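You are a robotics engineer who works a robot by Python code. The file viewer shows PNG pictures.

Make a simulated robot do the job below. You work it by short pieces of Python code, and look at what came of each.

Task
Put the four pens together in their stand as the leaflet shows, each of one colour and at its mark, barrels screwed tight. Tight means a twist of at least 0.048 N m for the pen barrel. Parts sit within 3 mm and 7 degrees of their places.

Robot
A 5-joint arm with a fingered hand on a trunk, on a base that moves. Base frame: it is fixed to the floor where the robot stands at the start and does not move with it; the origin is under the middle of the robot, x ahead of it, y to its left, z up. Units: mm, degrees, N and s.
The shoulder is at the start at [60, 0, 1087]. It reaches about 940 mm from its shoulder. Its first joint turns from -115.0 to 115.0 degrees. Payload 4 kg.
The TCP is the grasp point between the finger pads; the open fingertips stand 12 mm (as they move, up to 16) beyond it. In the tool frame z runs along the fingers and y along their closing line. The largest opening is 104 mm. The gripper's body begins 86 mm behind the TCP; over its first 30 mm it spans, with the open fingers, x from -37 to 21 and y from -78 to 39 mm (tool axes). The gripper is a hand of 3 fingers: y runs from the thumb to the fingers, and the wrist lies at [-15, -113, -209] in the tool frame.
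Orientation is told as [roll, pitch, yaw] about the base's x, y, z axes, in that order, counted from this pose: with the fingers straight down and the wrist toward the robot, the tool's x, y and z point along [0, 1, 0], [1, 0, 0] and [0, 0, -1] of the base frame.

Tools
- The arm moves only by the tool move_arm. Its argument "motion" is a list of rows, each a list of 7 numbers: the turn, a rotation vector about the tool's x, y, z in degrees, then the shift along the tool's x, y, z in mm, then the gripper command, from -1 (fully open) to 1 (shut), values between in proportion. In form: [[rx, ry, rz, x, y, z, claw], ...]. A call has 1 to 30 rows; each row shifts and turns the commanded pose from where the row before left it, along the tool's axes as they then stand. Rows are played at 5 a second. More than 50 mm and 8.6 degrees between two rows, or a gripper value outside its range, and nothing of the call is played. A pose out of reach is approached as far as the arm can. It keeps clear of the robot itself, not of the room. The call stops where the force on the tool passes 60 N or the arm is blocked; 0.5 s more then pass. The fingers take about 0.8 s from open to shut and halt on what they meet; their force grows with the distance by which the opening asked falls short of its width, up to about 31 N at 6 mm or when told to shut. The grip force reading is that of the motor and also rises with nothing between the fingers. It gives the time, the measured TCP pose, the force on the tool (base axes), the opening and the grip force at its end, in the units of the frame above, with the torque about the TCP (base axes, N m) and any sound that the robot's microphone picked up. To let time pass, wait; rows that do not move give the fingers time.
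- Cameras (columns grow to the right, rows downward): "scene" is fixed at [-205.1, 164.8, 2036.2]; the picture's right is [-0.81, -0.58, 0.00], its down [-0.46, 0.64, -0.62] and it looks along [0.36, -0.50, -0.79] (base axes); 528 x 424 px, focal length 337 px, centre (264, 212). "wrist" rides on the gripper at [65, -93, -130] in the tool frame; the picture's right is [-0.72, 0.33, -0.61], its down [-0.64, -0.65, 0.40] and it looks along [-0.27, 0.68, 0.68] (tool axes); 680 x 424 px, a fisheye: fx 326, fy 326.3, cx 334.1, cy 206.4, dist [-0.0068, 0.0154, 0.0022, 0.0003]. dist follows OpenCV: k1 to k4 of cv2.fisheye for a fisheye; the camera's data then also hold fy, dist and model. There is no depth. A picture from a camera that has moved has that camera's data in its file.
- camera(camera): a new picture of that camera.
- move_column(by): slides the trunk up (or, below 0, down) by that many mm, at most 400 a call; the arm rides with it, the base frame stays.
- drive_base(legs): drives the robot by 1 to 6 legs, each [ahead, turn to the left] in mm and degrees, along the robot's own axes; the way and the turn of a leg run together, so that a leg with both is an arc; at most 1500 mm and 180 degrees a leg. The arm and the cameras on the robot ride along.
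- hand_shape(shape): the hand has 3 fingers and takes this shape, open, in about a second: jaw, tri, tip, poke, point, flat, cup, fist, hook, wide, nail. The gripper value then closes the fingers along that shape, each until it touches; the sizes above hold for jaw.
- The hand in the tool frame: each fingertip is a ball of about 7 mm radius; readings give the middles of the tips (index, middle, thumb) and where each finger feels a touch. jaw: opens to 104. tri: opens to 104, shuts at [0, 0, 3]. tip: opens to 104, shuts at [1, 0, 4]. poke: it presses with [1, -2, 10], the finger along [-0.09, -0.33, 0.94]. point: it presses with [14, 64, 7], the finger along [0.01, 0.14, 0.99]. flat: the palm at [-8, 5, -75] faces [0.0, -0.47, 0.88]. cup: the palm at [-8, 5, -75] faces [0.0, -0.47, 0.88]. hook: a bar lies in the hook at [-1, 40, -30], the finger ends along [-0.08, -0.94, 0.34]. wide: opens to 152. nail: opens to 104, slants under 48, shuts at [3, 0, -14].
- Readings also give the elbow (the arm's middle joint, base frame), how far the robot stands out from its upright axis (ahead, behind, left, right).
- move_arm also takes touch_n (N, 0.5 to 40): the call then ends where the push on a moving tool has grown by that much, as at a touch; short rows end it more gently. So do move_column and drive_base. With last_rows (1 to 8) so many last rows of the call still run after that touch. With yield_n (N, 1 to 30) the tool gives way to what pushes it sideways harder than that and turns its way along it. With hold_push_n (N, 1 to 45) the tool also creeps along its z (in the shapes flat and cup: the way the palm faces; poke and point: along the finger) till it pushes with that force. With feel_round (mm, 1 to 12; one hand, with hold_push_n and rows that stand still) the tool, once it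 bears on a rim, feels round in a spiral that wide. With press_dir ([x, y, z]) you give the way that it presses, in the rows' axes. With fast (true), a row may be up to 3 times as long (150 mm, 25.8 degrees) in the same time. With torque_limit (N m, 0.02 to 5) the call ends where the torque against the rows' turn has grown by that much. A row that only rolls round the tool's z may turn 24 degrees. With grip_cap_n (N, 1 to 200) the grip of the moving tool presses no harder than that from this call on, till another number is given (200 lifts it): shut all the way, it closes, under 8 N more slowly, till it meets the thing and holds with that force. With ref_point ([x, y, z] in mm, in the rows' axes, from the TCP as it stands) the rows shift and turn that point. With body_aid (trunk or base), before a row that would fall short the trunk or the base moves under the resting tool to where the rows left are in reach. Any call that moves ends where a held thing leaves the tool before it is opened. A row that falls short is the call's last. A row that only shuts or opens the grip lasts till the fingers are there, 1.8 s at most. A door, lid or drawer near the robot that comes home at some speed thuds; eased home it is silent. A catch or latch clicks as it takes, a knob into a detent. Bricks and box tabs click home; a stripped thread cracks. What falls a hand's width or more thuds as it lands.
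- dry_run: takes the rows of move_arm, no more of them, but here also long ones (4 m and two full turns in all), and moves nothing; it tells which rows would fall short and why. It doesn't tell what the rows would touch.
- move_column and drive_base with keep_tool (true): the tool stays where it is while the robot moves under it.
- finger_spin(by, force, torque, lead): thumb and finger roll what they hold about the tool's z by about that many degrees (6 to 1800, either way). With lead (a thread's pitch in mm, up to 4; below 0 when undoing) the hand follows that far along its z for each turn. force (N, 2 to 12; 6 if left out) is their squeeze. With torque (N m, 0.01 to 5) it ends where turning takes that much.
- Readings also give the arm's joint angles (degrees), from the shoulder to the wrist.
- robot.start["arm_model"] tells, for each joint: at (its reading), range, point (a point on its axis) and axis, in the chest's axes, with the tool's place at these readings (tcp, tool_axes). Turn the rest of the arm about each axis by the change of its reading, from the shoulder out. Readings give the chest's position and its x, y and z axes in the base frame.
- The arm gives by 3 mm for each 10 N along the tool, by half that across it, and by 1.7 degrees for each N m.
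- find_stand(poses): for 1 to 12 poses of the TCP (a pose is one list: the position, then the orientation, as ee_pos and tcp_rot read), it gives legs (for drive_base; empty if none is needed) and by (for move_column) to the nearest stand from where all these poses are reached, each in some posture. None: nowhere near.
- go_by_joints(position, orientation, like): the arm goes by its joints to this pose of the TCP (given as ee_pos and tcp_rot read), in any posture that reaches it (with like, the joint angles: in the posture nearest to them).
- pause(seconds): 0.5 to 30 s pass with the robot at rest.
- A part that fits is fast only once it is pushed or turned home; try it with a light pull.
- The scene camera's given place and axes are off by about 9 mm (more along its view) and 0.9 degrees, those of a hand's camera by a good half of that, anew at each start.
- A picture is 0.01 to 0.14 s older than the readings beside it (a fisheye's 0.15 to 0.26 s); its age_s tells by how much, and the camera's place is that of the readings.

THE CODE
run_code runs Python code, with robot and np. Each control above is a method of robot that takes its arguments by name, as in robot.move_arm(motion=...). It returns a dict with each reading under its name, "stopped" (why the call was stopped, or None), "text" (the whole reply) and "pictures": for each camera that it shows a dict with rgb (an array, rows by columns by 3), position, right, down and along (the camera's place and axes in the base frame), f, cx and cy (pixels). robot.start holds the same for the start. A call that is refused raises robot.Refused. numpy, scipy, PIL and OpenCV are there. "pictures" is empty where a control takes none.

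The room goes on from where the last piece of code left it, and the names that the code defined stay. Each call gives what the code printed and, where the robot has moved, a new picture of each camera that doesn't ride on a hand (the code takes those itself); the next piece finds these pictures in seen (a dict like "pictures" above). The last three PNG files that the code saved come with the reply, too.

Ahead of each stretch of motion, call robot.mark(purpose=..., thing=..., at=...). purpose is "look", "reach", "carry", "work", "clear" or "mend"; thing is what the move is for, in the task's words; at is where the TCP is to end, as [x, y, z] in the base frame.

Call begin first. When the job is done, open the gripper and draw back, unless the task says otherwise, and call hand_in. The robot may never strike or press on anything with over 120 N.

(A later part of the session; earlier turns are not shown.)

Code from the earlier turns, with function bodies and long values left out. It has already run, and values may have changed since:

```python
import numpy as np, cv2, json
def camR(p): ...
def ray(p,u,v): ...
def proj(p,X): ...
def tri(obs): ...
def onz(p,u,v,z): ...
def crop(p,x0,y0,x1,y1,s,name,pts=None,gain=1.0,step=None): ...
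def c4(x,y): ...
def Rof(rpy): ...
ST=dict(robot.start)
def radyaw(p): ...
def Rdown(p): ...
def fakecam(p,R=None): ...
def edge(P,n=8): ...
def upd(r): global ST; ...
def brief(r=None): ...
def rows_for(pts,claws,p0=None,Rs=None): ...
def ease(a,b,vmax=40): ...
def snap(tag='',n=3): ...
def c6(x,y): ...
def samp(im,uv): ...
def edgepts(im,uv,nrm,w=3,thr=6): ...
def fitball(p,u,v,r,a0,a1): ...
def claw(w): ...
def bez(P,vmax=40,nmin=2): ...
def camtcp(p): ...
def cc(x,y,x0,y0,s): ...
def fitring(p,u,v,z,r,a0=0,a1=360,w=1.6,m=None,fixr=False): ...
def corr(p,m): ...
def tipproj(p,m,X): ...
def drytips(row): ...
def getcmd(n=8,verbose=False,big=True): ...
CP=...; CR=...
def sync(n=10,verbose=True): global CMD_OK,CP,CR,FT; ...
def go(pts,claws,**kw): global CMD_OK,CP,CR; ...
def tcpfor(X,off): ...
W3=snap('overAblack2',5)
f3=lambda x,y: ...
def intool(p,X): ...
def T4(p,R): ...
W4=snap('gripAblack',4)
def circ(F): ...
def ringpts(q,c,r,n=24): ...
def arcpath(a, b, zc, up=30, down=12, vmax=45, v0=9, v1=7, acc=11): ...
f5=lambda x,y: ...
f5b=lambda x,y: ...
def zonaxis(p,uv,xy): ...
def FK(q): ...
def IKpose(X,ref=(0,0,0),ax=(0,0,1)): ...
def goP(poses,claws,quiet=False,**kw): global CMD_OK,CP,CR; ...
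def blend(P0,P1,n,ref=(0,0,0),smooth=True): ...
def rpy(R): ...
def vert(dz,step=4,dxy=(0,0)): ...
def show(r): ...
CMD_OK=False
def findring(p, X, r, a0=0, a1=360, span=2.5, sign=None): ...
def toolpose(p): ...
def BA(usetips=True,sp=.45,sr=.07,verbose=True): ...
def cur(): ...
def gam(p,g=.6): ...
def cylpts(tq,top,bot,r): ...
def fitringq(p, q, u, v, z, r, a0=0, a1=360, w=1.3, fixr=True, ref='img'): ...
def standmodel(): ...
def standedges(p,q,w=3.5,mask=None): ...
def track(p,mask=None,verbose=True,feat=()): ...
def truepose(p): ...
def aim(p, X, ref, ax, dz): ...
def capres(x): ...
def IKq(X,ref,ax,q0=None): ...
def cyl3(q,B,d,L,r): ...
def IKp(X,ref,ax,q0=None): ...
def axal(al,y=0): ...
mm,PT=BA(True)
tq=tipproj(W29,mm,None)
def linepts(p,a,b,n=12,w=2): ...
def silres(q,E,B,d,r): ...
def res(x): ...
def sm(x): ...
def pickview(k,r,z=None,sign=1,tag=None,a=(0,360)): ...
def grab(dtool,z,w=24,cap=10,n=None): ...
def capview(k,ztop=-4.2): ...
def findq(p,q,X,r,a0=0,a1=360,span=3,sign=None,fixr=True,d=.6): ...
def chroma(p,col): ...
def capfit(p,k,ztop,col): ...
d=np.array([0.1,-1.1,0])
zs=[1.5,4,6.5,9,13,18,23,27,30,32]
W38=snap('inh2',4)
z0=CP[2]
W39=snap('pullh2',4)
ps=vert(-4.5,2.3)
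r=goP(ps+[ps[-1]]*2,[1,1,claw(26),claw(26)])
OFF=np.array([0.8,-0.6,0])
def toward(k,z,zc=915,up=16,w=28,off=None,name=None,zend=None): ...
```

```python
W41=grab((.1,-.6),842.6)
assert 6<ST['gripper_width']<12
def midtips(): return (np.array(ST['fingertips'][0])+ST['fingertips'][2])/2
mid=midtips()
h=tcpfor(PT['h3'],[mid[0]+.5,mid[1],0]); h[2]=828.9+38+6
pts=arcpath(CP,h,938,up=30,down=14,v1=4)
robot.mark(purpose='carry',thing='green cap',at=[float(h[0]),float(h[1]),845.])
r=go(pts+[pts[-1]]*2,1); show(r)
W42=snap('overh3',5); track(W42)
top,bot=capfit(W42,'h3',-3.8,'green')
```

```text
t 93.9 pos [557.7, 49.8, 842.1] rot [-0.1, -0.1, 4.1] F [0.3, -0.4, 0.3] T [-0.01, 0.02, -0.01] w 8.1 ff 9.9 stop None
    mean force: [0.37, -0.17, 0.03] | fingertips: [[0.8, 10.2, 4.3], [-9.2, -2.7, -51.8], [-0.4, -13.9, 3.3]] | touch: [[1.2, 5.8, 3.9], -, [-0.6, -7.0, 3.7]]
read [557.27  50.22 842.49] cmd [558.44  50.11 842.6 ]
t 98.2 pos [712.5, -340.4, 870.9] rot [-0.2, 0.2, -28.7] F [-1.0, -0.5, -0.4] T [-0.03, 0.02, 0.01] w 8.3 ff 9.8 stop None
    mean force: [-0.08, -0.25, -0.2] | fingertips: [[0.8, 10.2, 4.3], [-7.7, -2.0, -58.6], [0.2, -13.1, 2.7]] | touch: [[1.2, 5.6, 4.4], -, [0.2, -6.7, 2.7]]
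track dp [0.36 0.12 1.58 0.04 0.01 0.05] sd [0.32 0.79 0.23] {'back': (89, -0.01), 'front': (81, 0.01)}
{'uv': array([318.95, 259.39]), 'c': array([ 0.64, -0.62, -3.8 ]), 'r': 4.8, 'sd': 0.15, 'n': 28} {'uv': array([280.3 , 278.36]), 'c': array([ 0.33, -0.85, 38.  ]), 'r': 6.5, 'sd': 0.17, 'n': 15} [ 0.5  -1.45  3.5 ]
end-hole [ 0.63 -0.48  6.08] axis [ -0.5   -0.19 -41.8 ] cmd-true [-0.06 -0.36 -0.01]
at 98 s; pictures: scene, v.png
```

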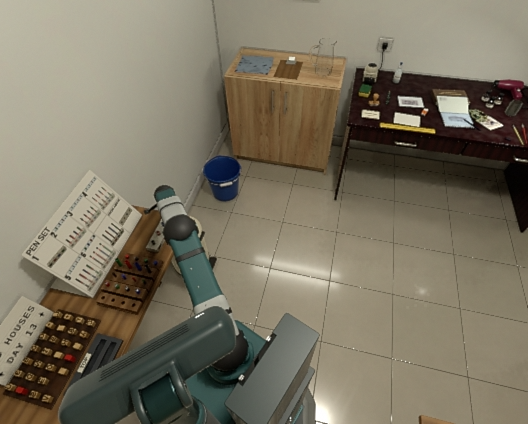

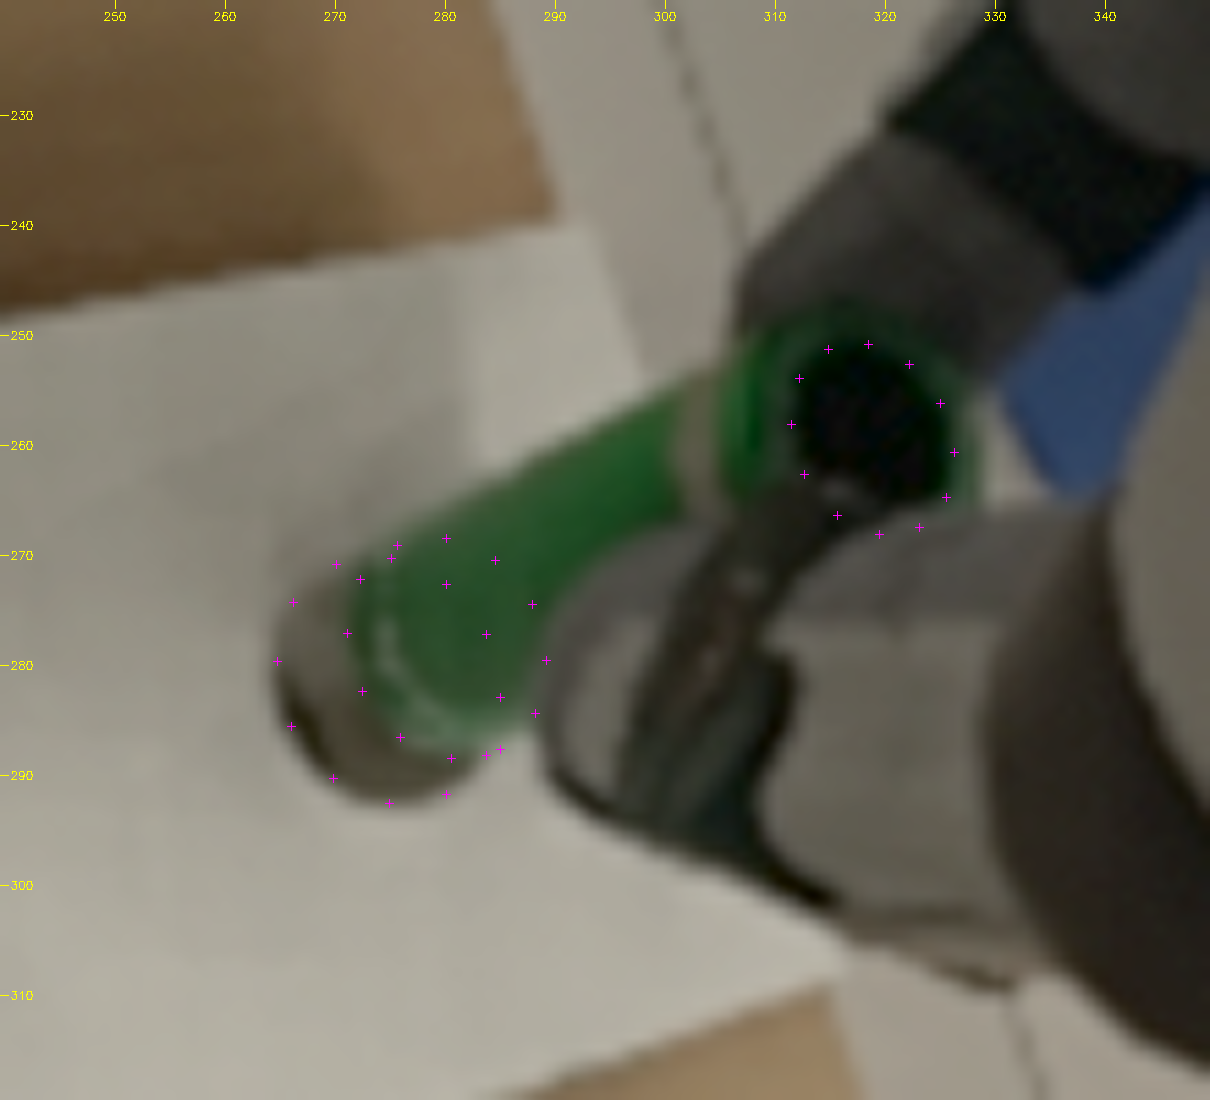

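```python
robot.mark(purpose='work',thing='green cap',at=[float(CP[0]),float(CP[1]),845.])
d=np.array([-0.7,0.6,0]); zs=[1.5,4,6.5,9,13,18,23,27,30,32]
r=goP([(CP+d-[0,0,z],CR) for z in zs],1,touch_n=4.5); show(r)
W43=snap('inh3',4); track(W43); print(truepose(W43)[0])
crop(gam(W43),60,190,380,390,4,'v.png',pts=np.vstack([ringpts(corr(W43,mm),PT['h%d'%i]+[0,0,20],4.8,12) for i in range(4)]))
crop(gam(W42),20,190,340,390,4,'w.png',pts=np.vstack([ringpts(corr(W42,mm),PT['h%d'%i]+[0,0,20],4.8,12) for i in range(3)]))
```

```text
t 100.0 pos [712.2, -341.1, 864.0] rot [-0.2, 0.1, -28.7] F [0.2, 0.5, 3.4] T [0.0, 0.01, -0.02] w 9.4 ff 9.8 stop stopped in row 6: the force on the tool changed by as much as was asked; the commanded pose now lies on the row's line, as far along as the tool got
    fingertips: [[0.8, 10.2, 4.3], [-7.7, -2.0, -58.6], [1.5, -11.5, 1.3]] | touch: [[1.0, 6.2, 4.4], -, [1.4, -7.2, 3.0]] | stopped in row 6: the force on the tool changed by as much as was asked; the commanded pose now lies on the row's line, as far along as the tool got
track dp [0.55 0.15 0.21 0.25 0.   0.04] sd [0.33 0.82 0.33] {'back': (88, 0.01), 'front': (77, -0.01)}
[ 712.31 -341.16  864.53]
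at 100 s; pictures: scene, v.png, w.png
```

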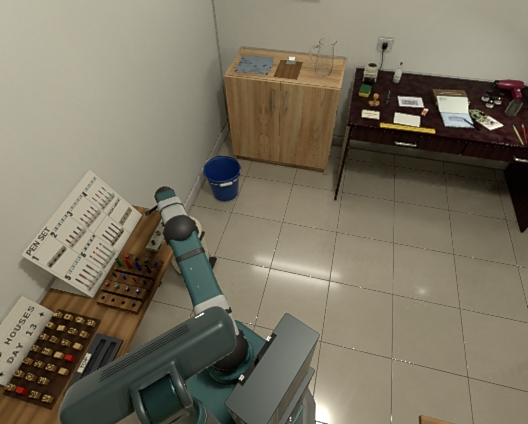

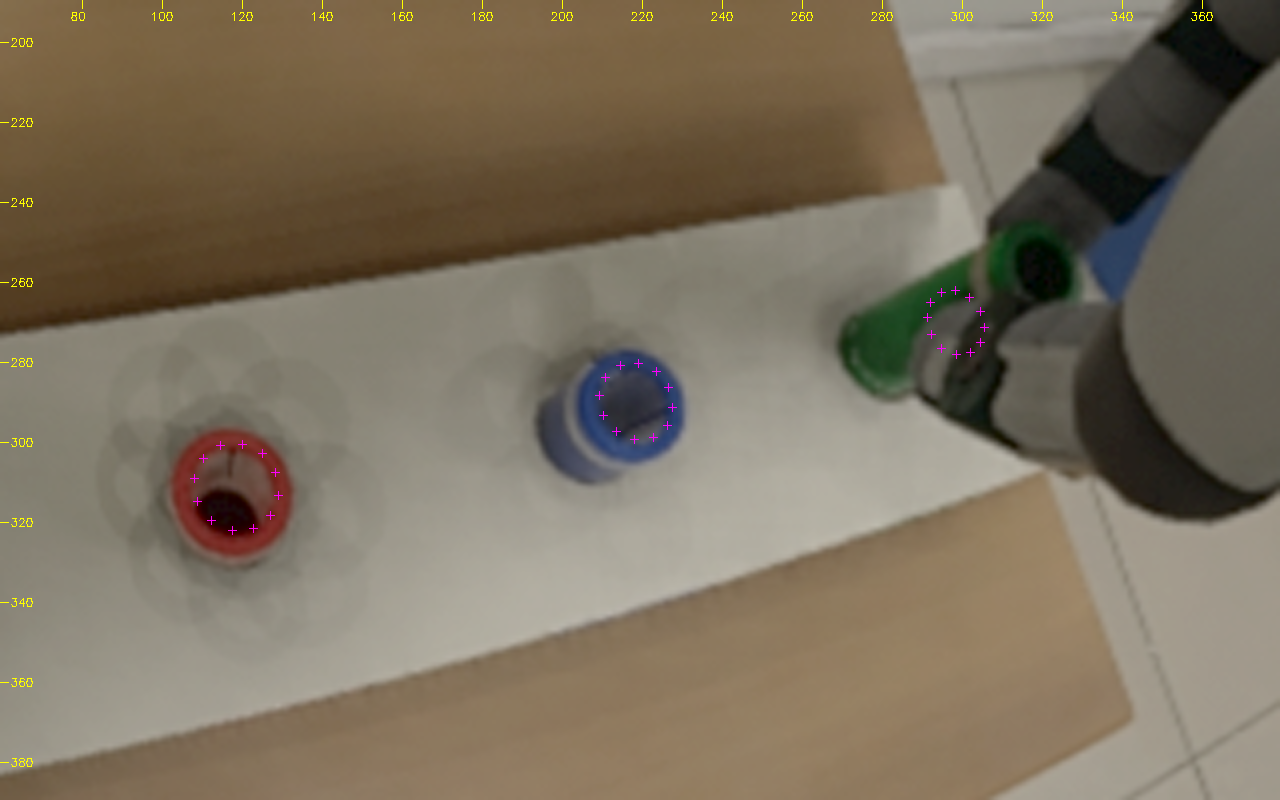

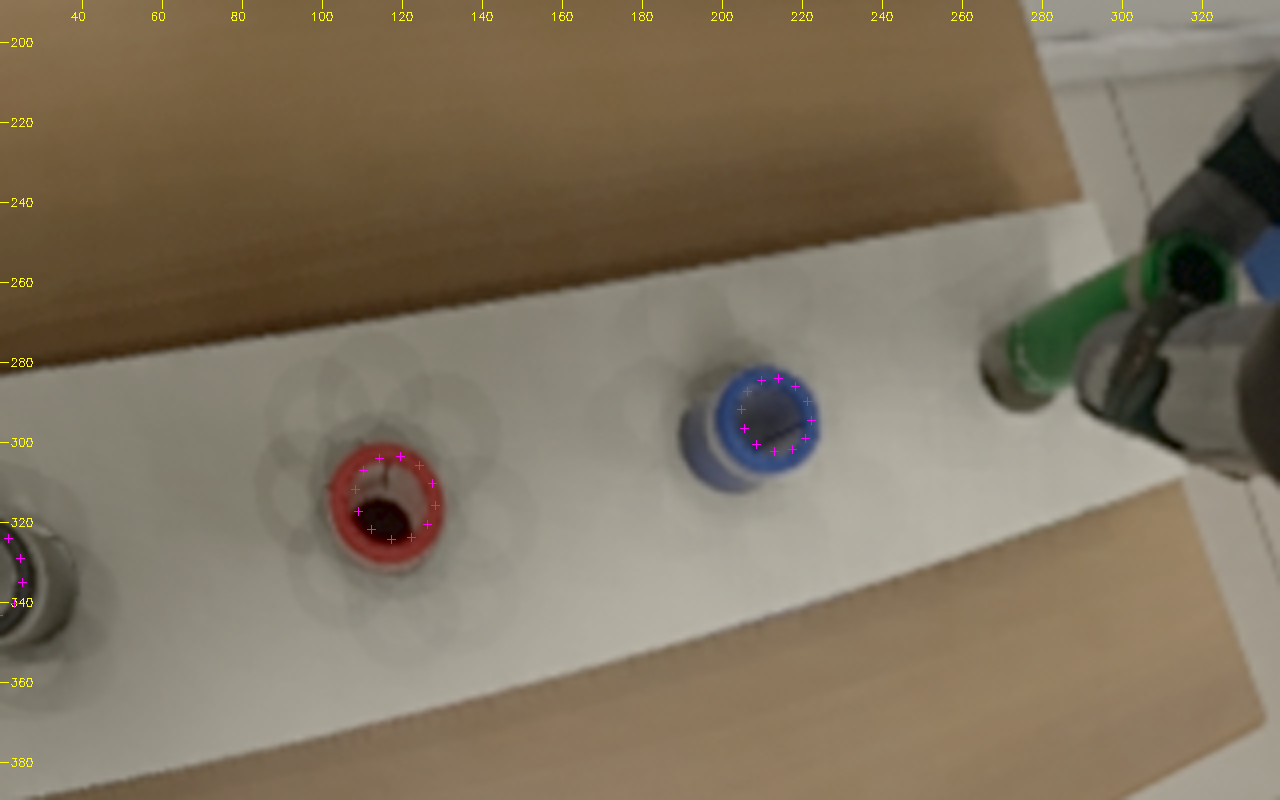

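```python
def capfeats(p,ids,z=20,r=4.8):
    q=corr(p,mm); out=[]
    for i in ids:
        X=PT['h%d'%i]+[0,0,z]; f=findq(chroma(p,['black','red','blue','green'][i]),q,X,6.8,sign=-1,span=2,fixr=False); print(i,f['c']-X,f.get('r'),f.get('sd')); out.append((X,f['uv']))
    return out
for p in (W42,W43):
    ft=capfeats(p,(1,2)); track(p,feat=ft); print(truepose(p)[0])
top,bot=capfit(W43,'h3',-5.3,'green')
crop(W43,255,250,305,300,20,'w.png',gain=1.6,pts=ringpts(corr(W43,mm),PT['h3'],7.4,24))
```

```text
1 [-0.85  0.93  0.  ] 6.89 0.08
2 [-0.83  1.08  0.  ] 6.83 0.13
track dp [ 0.76 -0.91  1.64  0.03  0.02  0.05] sd [0.09 0.12 0.21] {'back': (88, 0.01), 'front': (81, -0.01)}
[ 712.92 -342.02  872.98]
1 [-0.68  0.45  0.  ] 6.88 0.06
2 [-0.7  0.7  0. ] 6.88 0.12
track dp [ 0.79 -0.37  0.52  0.04  0.02  0.02] sd [0.1  0.17 0.22] {'back': (88, 0.01), 'front': (77, -0.01)}
[ 712.55 -341.68  864.85]
{'uv': array([320.5 , 257.41]), 'c': array([ 0.99, -0.07, -5.3 ]), 'r': 4.8, 'sd': 0.16, 'n': 34} {'uv': array([277.98, 277.74]), 'c': array([ 2.36, -2.32, 36.5 ]), 'r': 6.5, 'sd': 0.16, 'n': 17} [ 1.15 -0.65  2.8 ]
end-hole [ 0.36  1.28 -0.49] axis [ -1.44   2.19 -41.8 ] cmd-true [ -0.79   0.92 -23.95]
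at 100 s; pictures: v.png, w.png
```

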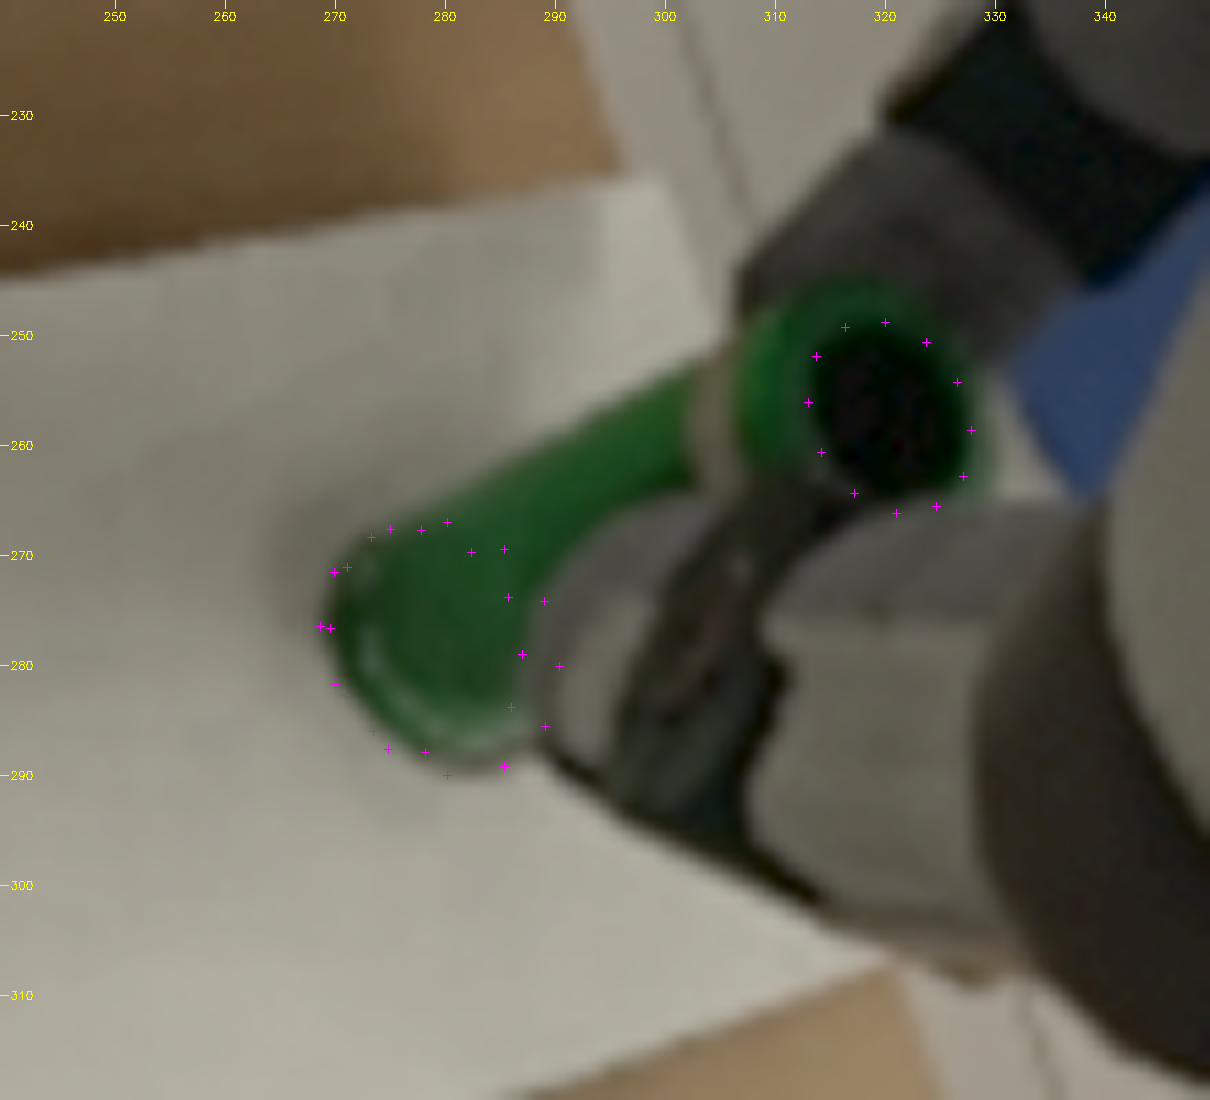

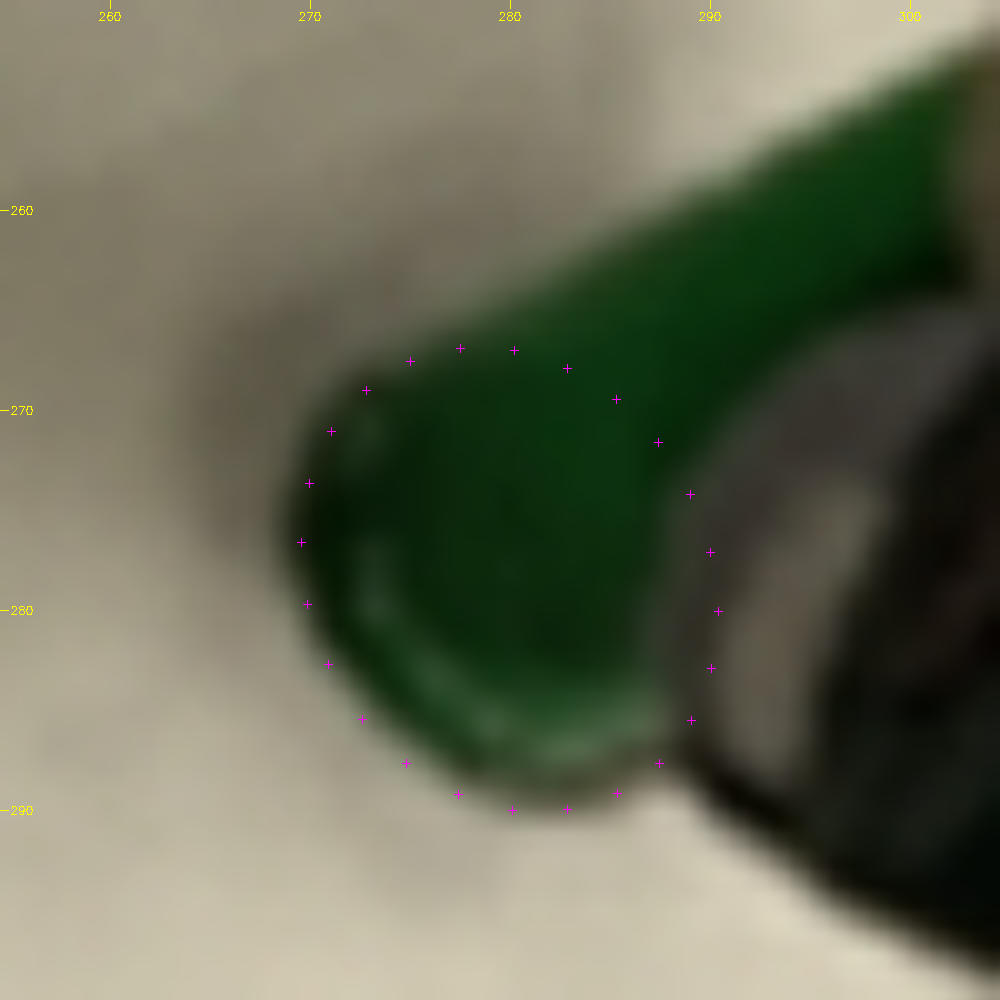

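```python
sync()
robot.mark(purpose='mend',thing='green cap',at=[float(CP[0]),float(CP[1]-1.3),845.])
d=np.array([-0.15,-1.35,0]); B=np.r_[CP[:2],864.85]
ps=[(B+[0,0,.6],CR),(B+d+[0,0,.8],CR)]+[(B+d-[0,0,z],CR) for z in (0,1.5,4,8,13,18,22,24)]
r=goP(ps,1,touch_n=7); show(r)
W44=snap('inh3b',4); track(W44,feat=capfeats(W44,(1,2))); print(truepose(W44)[0])
crop(gam(W44),240,220,350,320,10,'v.png',pts=ringpts(corr(W44,mm),PT['h3']+[0,0,20],4.8,12))
```

```text
cmd [ 711.93 -340.44  863.42] [ -0.02   0.01 -28.65] tips [  1.01   9.93   3.9   -8.    -2.   -59.21   0.91 -11.83   2.13] rms 0.26
t 102.2 pos [713.3, -341.1, 842.4] rot [-0.2, -0.1, -28.7] F [0.3, 1.0, 3.1] T [-0.02, 0.01, -0.03] w 9.3 ff 9.5 stop None
    fingertips: [[0.8, 10.2, 4.3], [-7.7, -2.0, -58.6], [0.2, -11.9, 2.3]] | touch: [[0.9, 5.9, 3.5], -, [-0.3, -7.1, 3.2]]
1 [-0.07  0.63  0.  ] 6.85 0.07
2 [-0.23  1.38  0.  ] 6.9 0.14
track dp [-0.53 -0.62  0.81  0.37  0.02  0.09] sd [0.07 0.12 0.32] {'back': (82, 0.0), 'front': (69, -0.01)}
[ 712.24 -341.84  843.62]
at 102 s; pictures: scene, v.png
```

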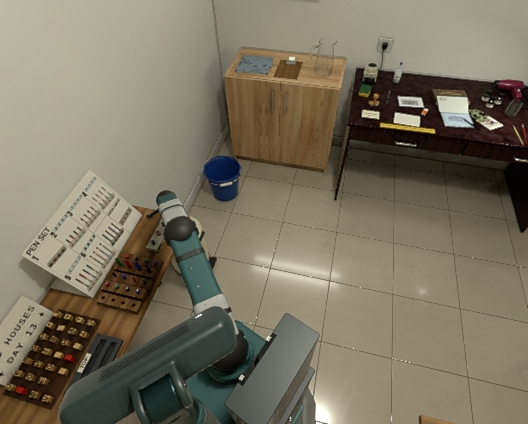

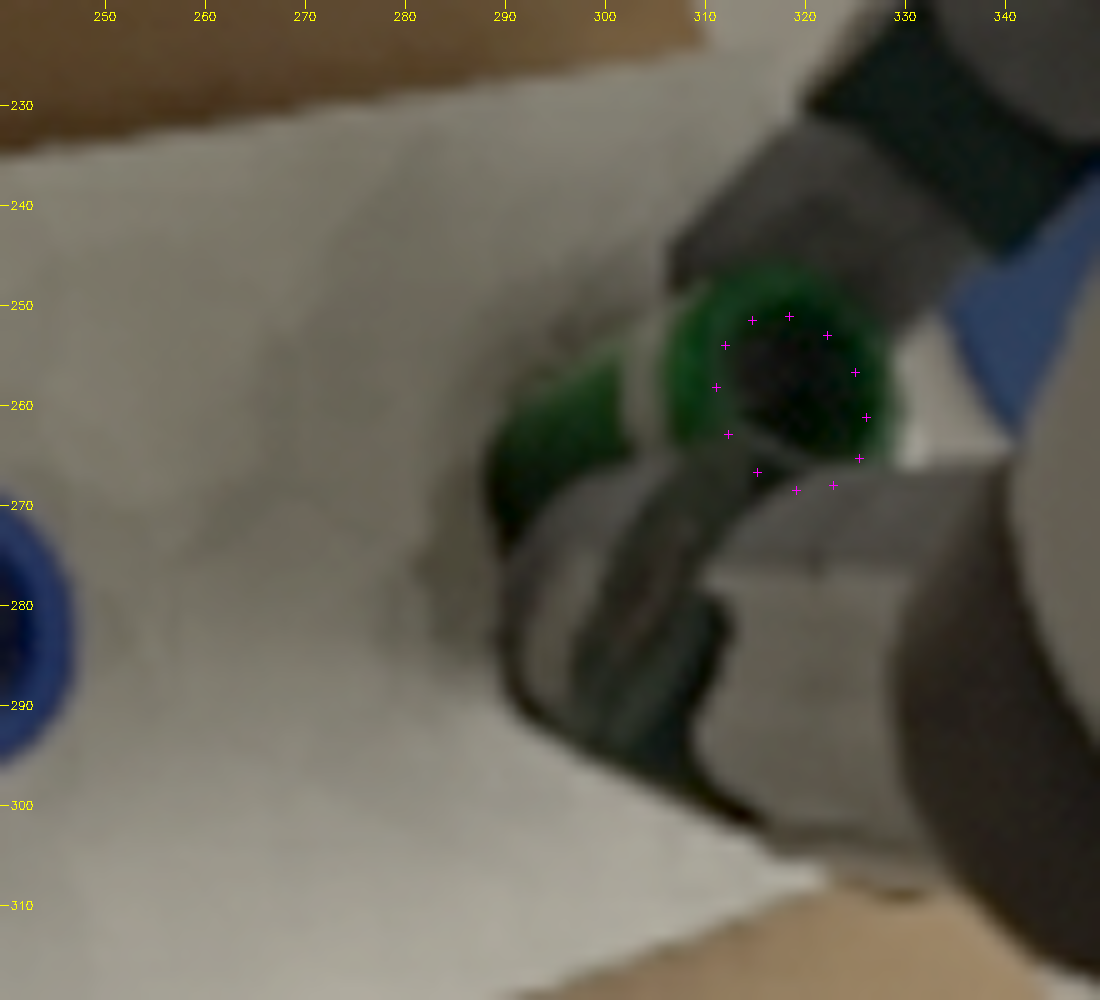

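```python
robot.mark(purpose='clear',thing='green cap',at=[float(CP[0]),float(CP[1]),880.])
ps=[(CP+[0,0,1.5],CR)]*2; r=goP(ps,claw(26))
toward('Bblack',872,name='black nib section',zend=848)
W45=snap('overBblack',8); q=corr(W45,mm); print(toolpose(W45)[0],CP)
X=PT['Bblack']
crop(gam(W45,.6),260,215,360,305,13,'v.png',pts=np.vstack([proj(q,[X-[0,0,z] for z in (0,5,10,15,20,25,30)]),proj(tq,ST['fingertips'])]))
crop(gam(W4,.6),355,335,425,385,18,'w.png',pts=np.vstack([proj(corr(W4,mm),[X-[0,0,z] for z in (0,5,10,15,20,25,30)])]))
```

```text
t 103.1 pos [712.2, -341.2, 842.0] rot [-0.1, 0.2, -28.6] F [-0.4, -0.4, -0.2] T [0.02, 0.02, -0.02] w 22.9 ff 0.0 stop None
t 106.8 pos [575.4, 5.8, 871.5] rot [-0.1, -0.1, -0.8] F [-0.2, -0.2, 0.4] T [-0.02, -0.04, 0.01] w 27.9 ff 0.1 stop None
    mean force: [0.46, -0.04, 0.01] | fingertips: [[0.3, 21.7, 4.2], [-8.9, -4.0, -46.9], [0.1, -21.5, 4.1]]
[575.26   6.24 871.87] [575.85   6.07 872.  ]
at 107 s; pictures: scene, v.png, w.png
```

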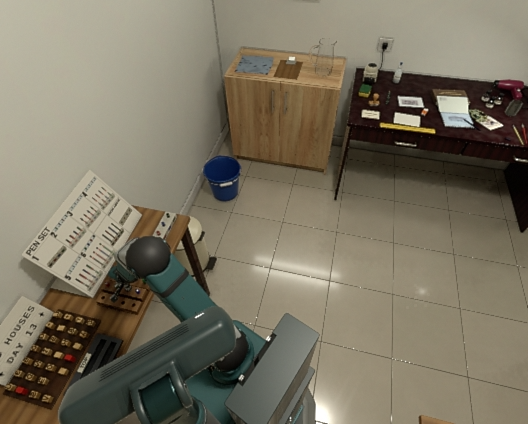

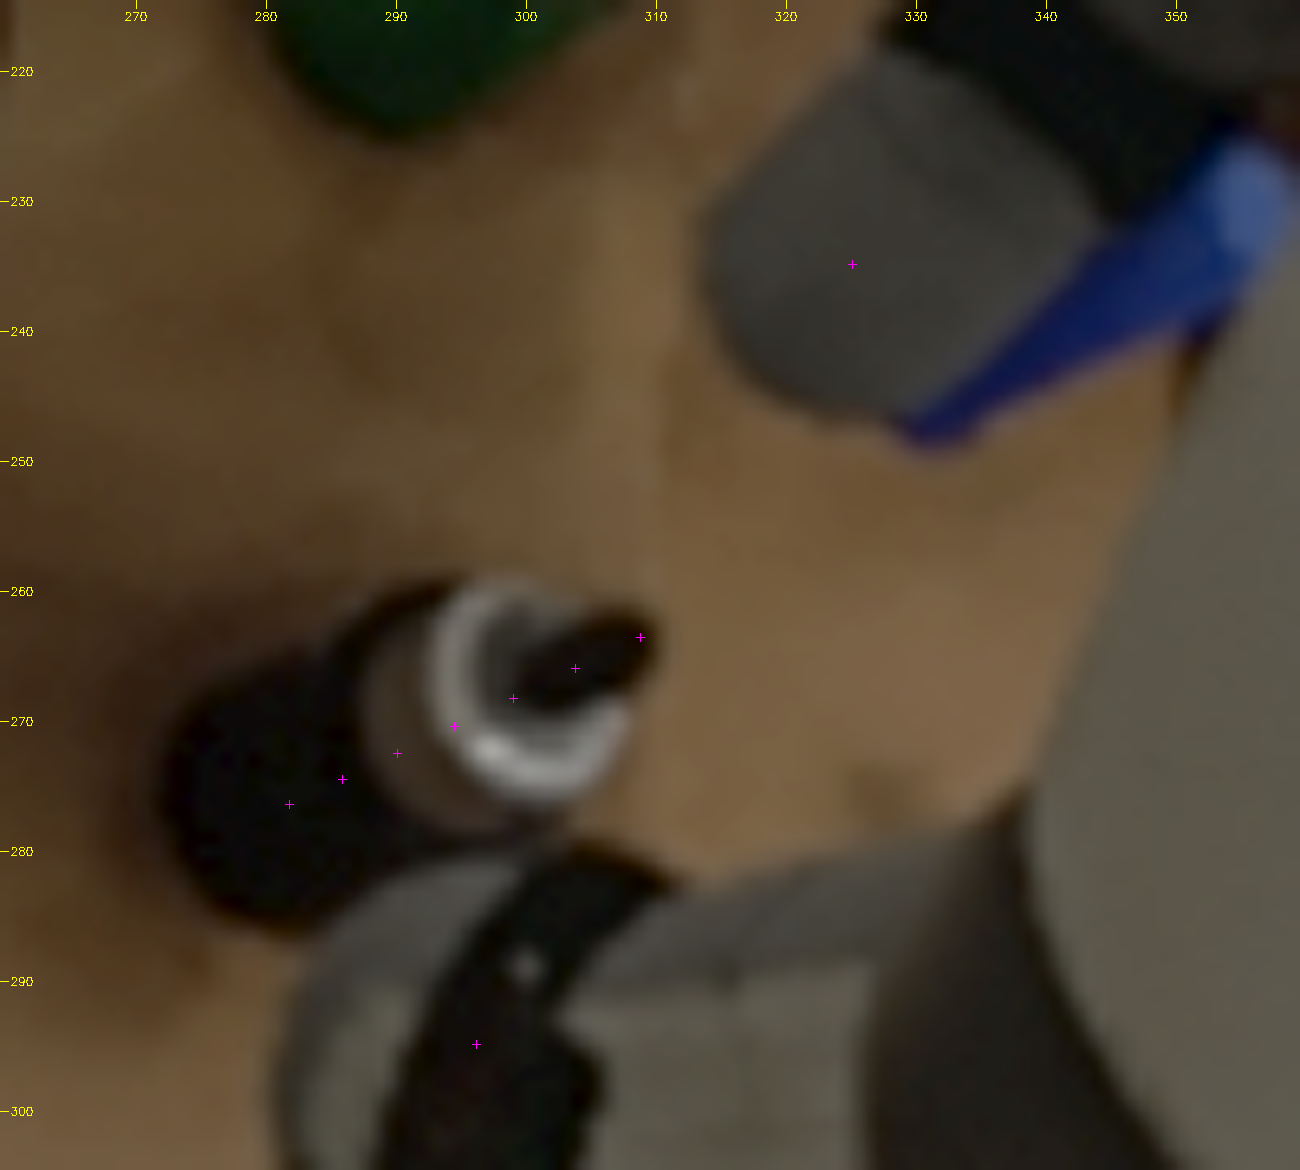

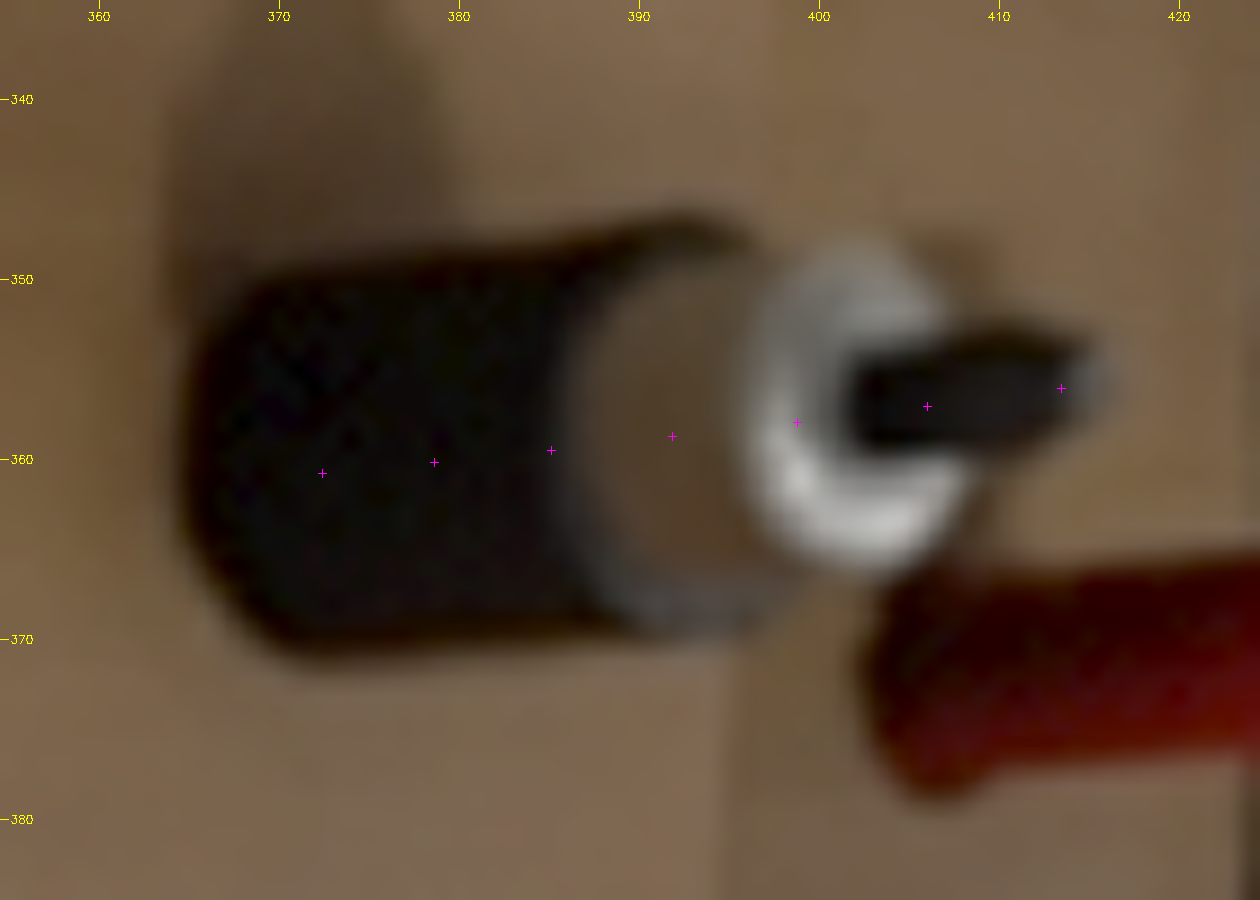

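```python
def collar(p,q,X,span=2.5,a=(10,280),fixr=True):
    return findq(p,q,X,5.0,*a,span=span,sign=(0,0,-1),fixr=fixr)
for p in (W4,W3,W45):
    f=collar(p,corr(p,mm),np.r_[PT['Bblack'][:2],858.5],fixr=False,a=(30,300)); print(f,f['c']-PT['Bblack'])
    if p is W4: u4=f['uv']
    if p is W3: u3=f['uv']
print(tri([(corr(W4,mm),*u4),(corr(W45,mm),*f['uv']),(corr(W3,mm),*u3)]))
def shift_for(p,X,want=(0.7,-0.6),k=.5):
    t,R=toolpose(p); a=R.T@(np.array(X)-t); e=R.T@(CP-t); s=a[:2]-k*e[:2]-np.array(want); print('in tool',a,'cmd-read(tool)',e,'shift',s); return s
s=shift_for(W45,f['c'])
```

```text
{'uv': array([402.06, 357.09]), 'c': array([575.16,   7.48, 858.5 ]), 'r': 4.92, 'sd': 0.12, 'n': 29} [-0.1   0.6  -7.22]
{'uv': array([370.03, 360.21]), 'c': array([575.27,   7.51, 858.5 ]), 'r': 4.68, 'sd': 0.12, 'n': 49} [ 0.    0.63 -7.22]
{'uv': array([300.4 , 266.86]), 'c': array([574.81,   7.6 , 858.5 ]), 'r': 4.9, 'sd': 0.12, 'n': 47} [-0.46  0.72 -7.22]
(array([575.11,   7.52, 858.46]), array([0.08, 0.23, 0.16]))
in tool [ 1.39 -0.49 13.37] cmd-read(tool) [-0.15  0.6  -0.13] shift [ 0.76 -0.19]
at 107 s; pictures: none, as the robot has not moved
```

```python
W46=grab(s,847.8,cap=11)
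assert 5<ST['gripper_width']<12
zc_=toolpose(W46)[0][2]-858.5; mid=midtips()
f=collar(W46,tq,[mid[0],mid[1],zc_],a=(150,370)); print(f)
crop(gam(W46),270,215,370,315,9,'w.png',pts=np.vstack([proj(tq,ST['fingertips']),ringpts(tq,f['c'],5,12)]))
h=tcpfor(PT['h0'],[mid[0]+.4,mid[1]+.4,0]); h[2]=899
pts=arcpath(CP,h,942,up=36,down=14,v1=4)
robot.mark(purpose='carry',thing='black nib section',at=[float(h[0]),float(h[1]),865.])
r=go(pts+[pts[-1]]*2,1); show(r)
W47=snap('overc0',8); track(W47); q=corr(W47,mm)
f=collar(W47,tq,f['c'],a=(150,370)); print(f,intool(W47,PT['h0']+[0,0,20]))
crop(gam(W47),245,225,355,315,12,'v.png',pts=np.vstack([proj(tq,[f['c']+[0,0,z] for z in range(0,61,10)]),ringpts(q,PT['h0']+[0,0,20],4.8,12)]))
```

```text
t 108.8 pos [576.9, 7.7, 849.8] rot [0.0, -0.2, -0.8] F [0.8, 0.2, 3.7] T [0.03, -0.06, 0.0] w 3.5 ff 6.4 stop None
    mean force: [0.61, 0.1, 1.78] | fingertips: [[1.2, 11.9, 5.2], [-8.9, -4.0, -46.9], [0.6, -12.6, 4.2]] | touch: [[1.9, 12.2, 9.6], -, [0.9, -6.9, 4.0]]
read [576.97   7.97 849.77] cmd [575.67   6.84 847.8 ]
Traceback (most recent call last):
  File "code80", line 3, in <module>
    assert 5<ST['gripper_width']<12
           ^^^^^^^^^^^^^^^^^^^^^^^^
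AssertionError
at 109 s; pictures: scene
```

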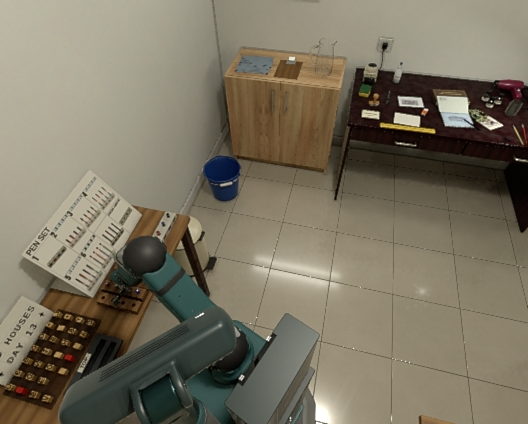

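```python
W46=snap('gripB',6); q=corr(W46,mm)
crop(gam(W46,.5),260,200,380,320,10,'w.png',pts=np.vstack([proj(tq,ST['fingertips']),ringpts(q,[575.1,7.5,858.5],5,12)]))
print(toolpose(W46)[0])
# height of the rack's rows from the hole left by a cap, and from the section's foot
print(zonaxis(W45,(282,275.7),[575.1,7.5]),zonaxis(W4,(373,360.7),[575.1,7.5]))
```

```text
[576.97   7.97 849.77]
(np.float64(836.9584599423672), np.float64(0.11459265745371389)) (np.float64(836.7986705120708), np.float64(0.19996230378804106))
at 109 s; pictures: w.png
```

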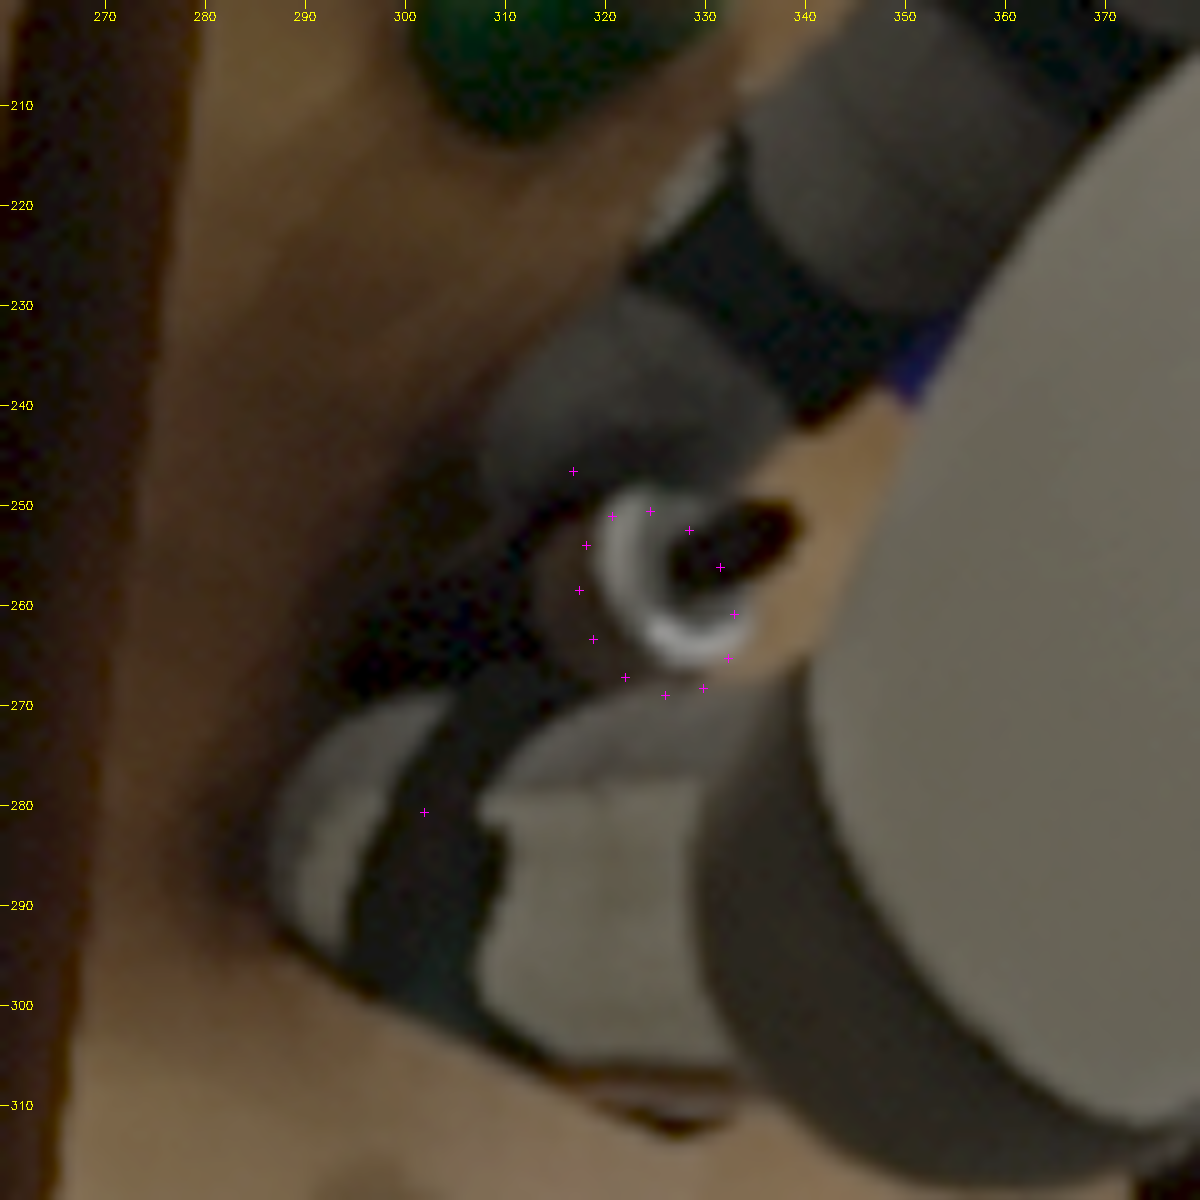

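```python
P=(CP+[0,0,2.7],CR)
r=goP([P]*4,1); show(r)
W46=snap('gripB',6); mid=midtips(); t,R=toolpose(W46); print(t,CP)
f=collar(W46,tq,[mid[0],mid[1],t[2]-858.5],a=(130,270)); print(f)
crop(gam(W46,.5),270,215,370,315,10,'w.png',pts=np.vstack([proj(tq,ST['fingertips']),ringpts(tq,f['c'],5,12)]))
```

```text
t 110.1 pos [575.6, 8.0, 851.4] rot [0.0, -0.1, -0.8] F [-0.5, -1.1, -0.2] T [-0.04, -0.03, 0.01] w 6.5 ff 10.9 stop None
    mean force: [0.3, -0.54, -0.46] | fingertips: [[2.2, 10.2, 4.4], [-8.8, -3.6, -57.3], [0.1, -12.8, 3.0]] | touch: [[1.7, 6.3, 4.2], -, [1.0, -7.4, 3.3]]
[575.66   7.68 850.62] [575.67   6.84 850.5 ]
{'uv': array([325.99, 256.15]), 'c': array([-0.38,  0.91, -7.88]), 'r': 5.0, 'sd': 0.13, 'n': 26}
at 110 s; pictures: scene, w.png
```

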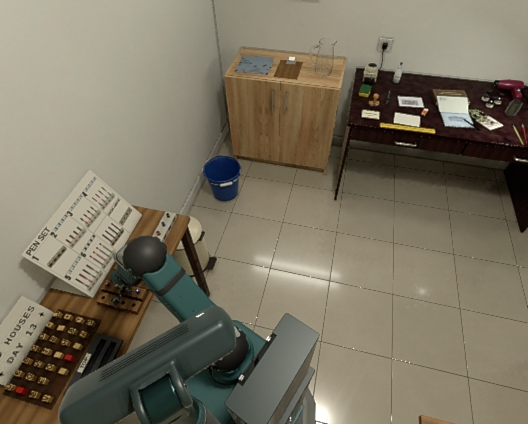

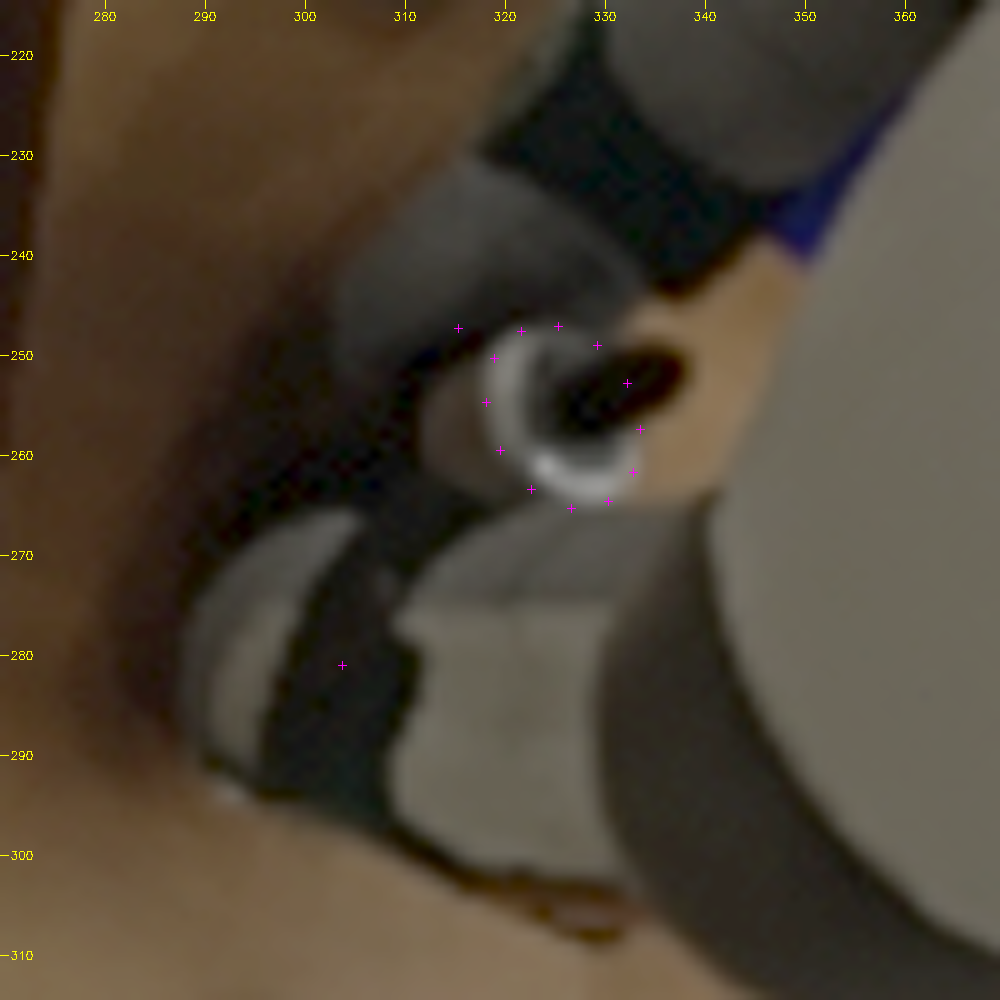

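```python
h=tcpfor(PT['h0'],[1.0,-1.0,0]); h[2]=900
pts=arcpath(CP,h,944,up=36,down=14,v1=4)
robot.mark(purpose='carry',thing='black nib section',at=[float(h[0]),float(h[1]),865.])
r=go(pts+[pts[-1]]*2,1); show(r)
W47=snap('overc0',8); track(W47); q=corr(W47,mm)
f=collar(W47,tq,[1,-1,-10.3],a=(130,270)); print(f,intool(W47,PT['h0']+[0,0,20]))
crop(gam(W47),245,225,355,315,12,'v.png',pts=np.vstack([proj(tq,[f['c']+[0,0,z] for z in range(0,61,10)]),ringpts(q,PT['h0']+[0,0,20],4.8,12)]))
```

```text
t 113.4 pos [657.7, -200.4, 900.7] rot [-0.1, 0.0, -19.9] F [0.4, 0.3, -0.6] T [0.01, -0.01, -0.02] w 6.9 ff 10.7 stop None
    mean force: [0.0, -0.07, 0.11] | fingertips: [[2.2, 10.2, 4.4], [-10.2, -2.7, -59.6], [3.0, -12.1, 3.4]] | touch: [[1.9, 6.4, 4.2], -, [3.0, -7.5, 3.2]]
track dp [ 0.53 -0.36 -1.09 -0.    0.    0.01] sd [0.18 0.19 0.51] {'back': (27, -0.06), 'front': (20, -0.03), 'left': (23, -0.01)}
{'uv': array([325.05, 255.42]), 'c': array([  1.39,  -0.94, -10.3 ]), 'r': 5.0, 'sd': 0.11, 'n': 26} [ 0.78 -0.88 50.04]
at 113 s; pictures: scene, v.png
```

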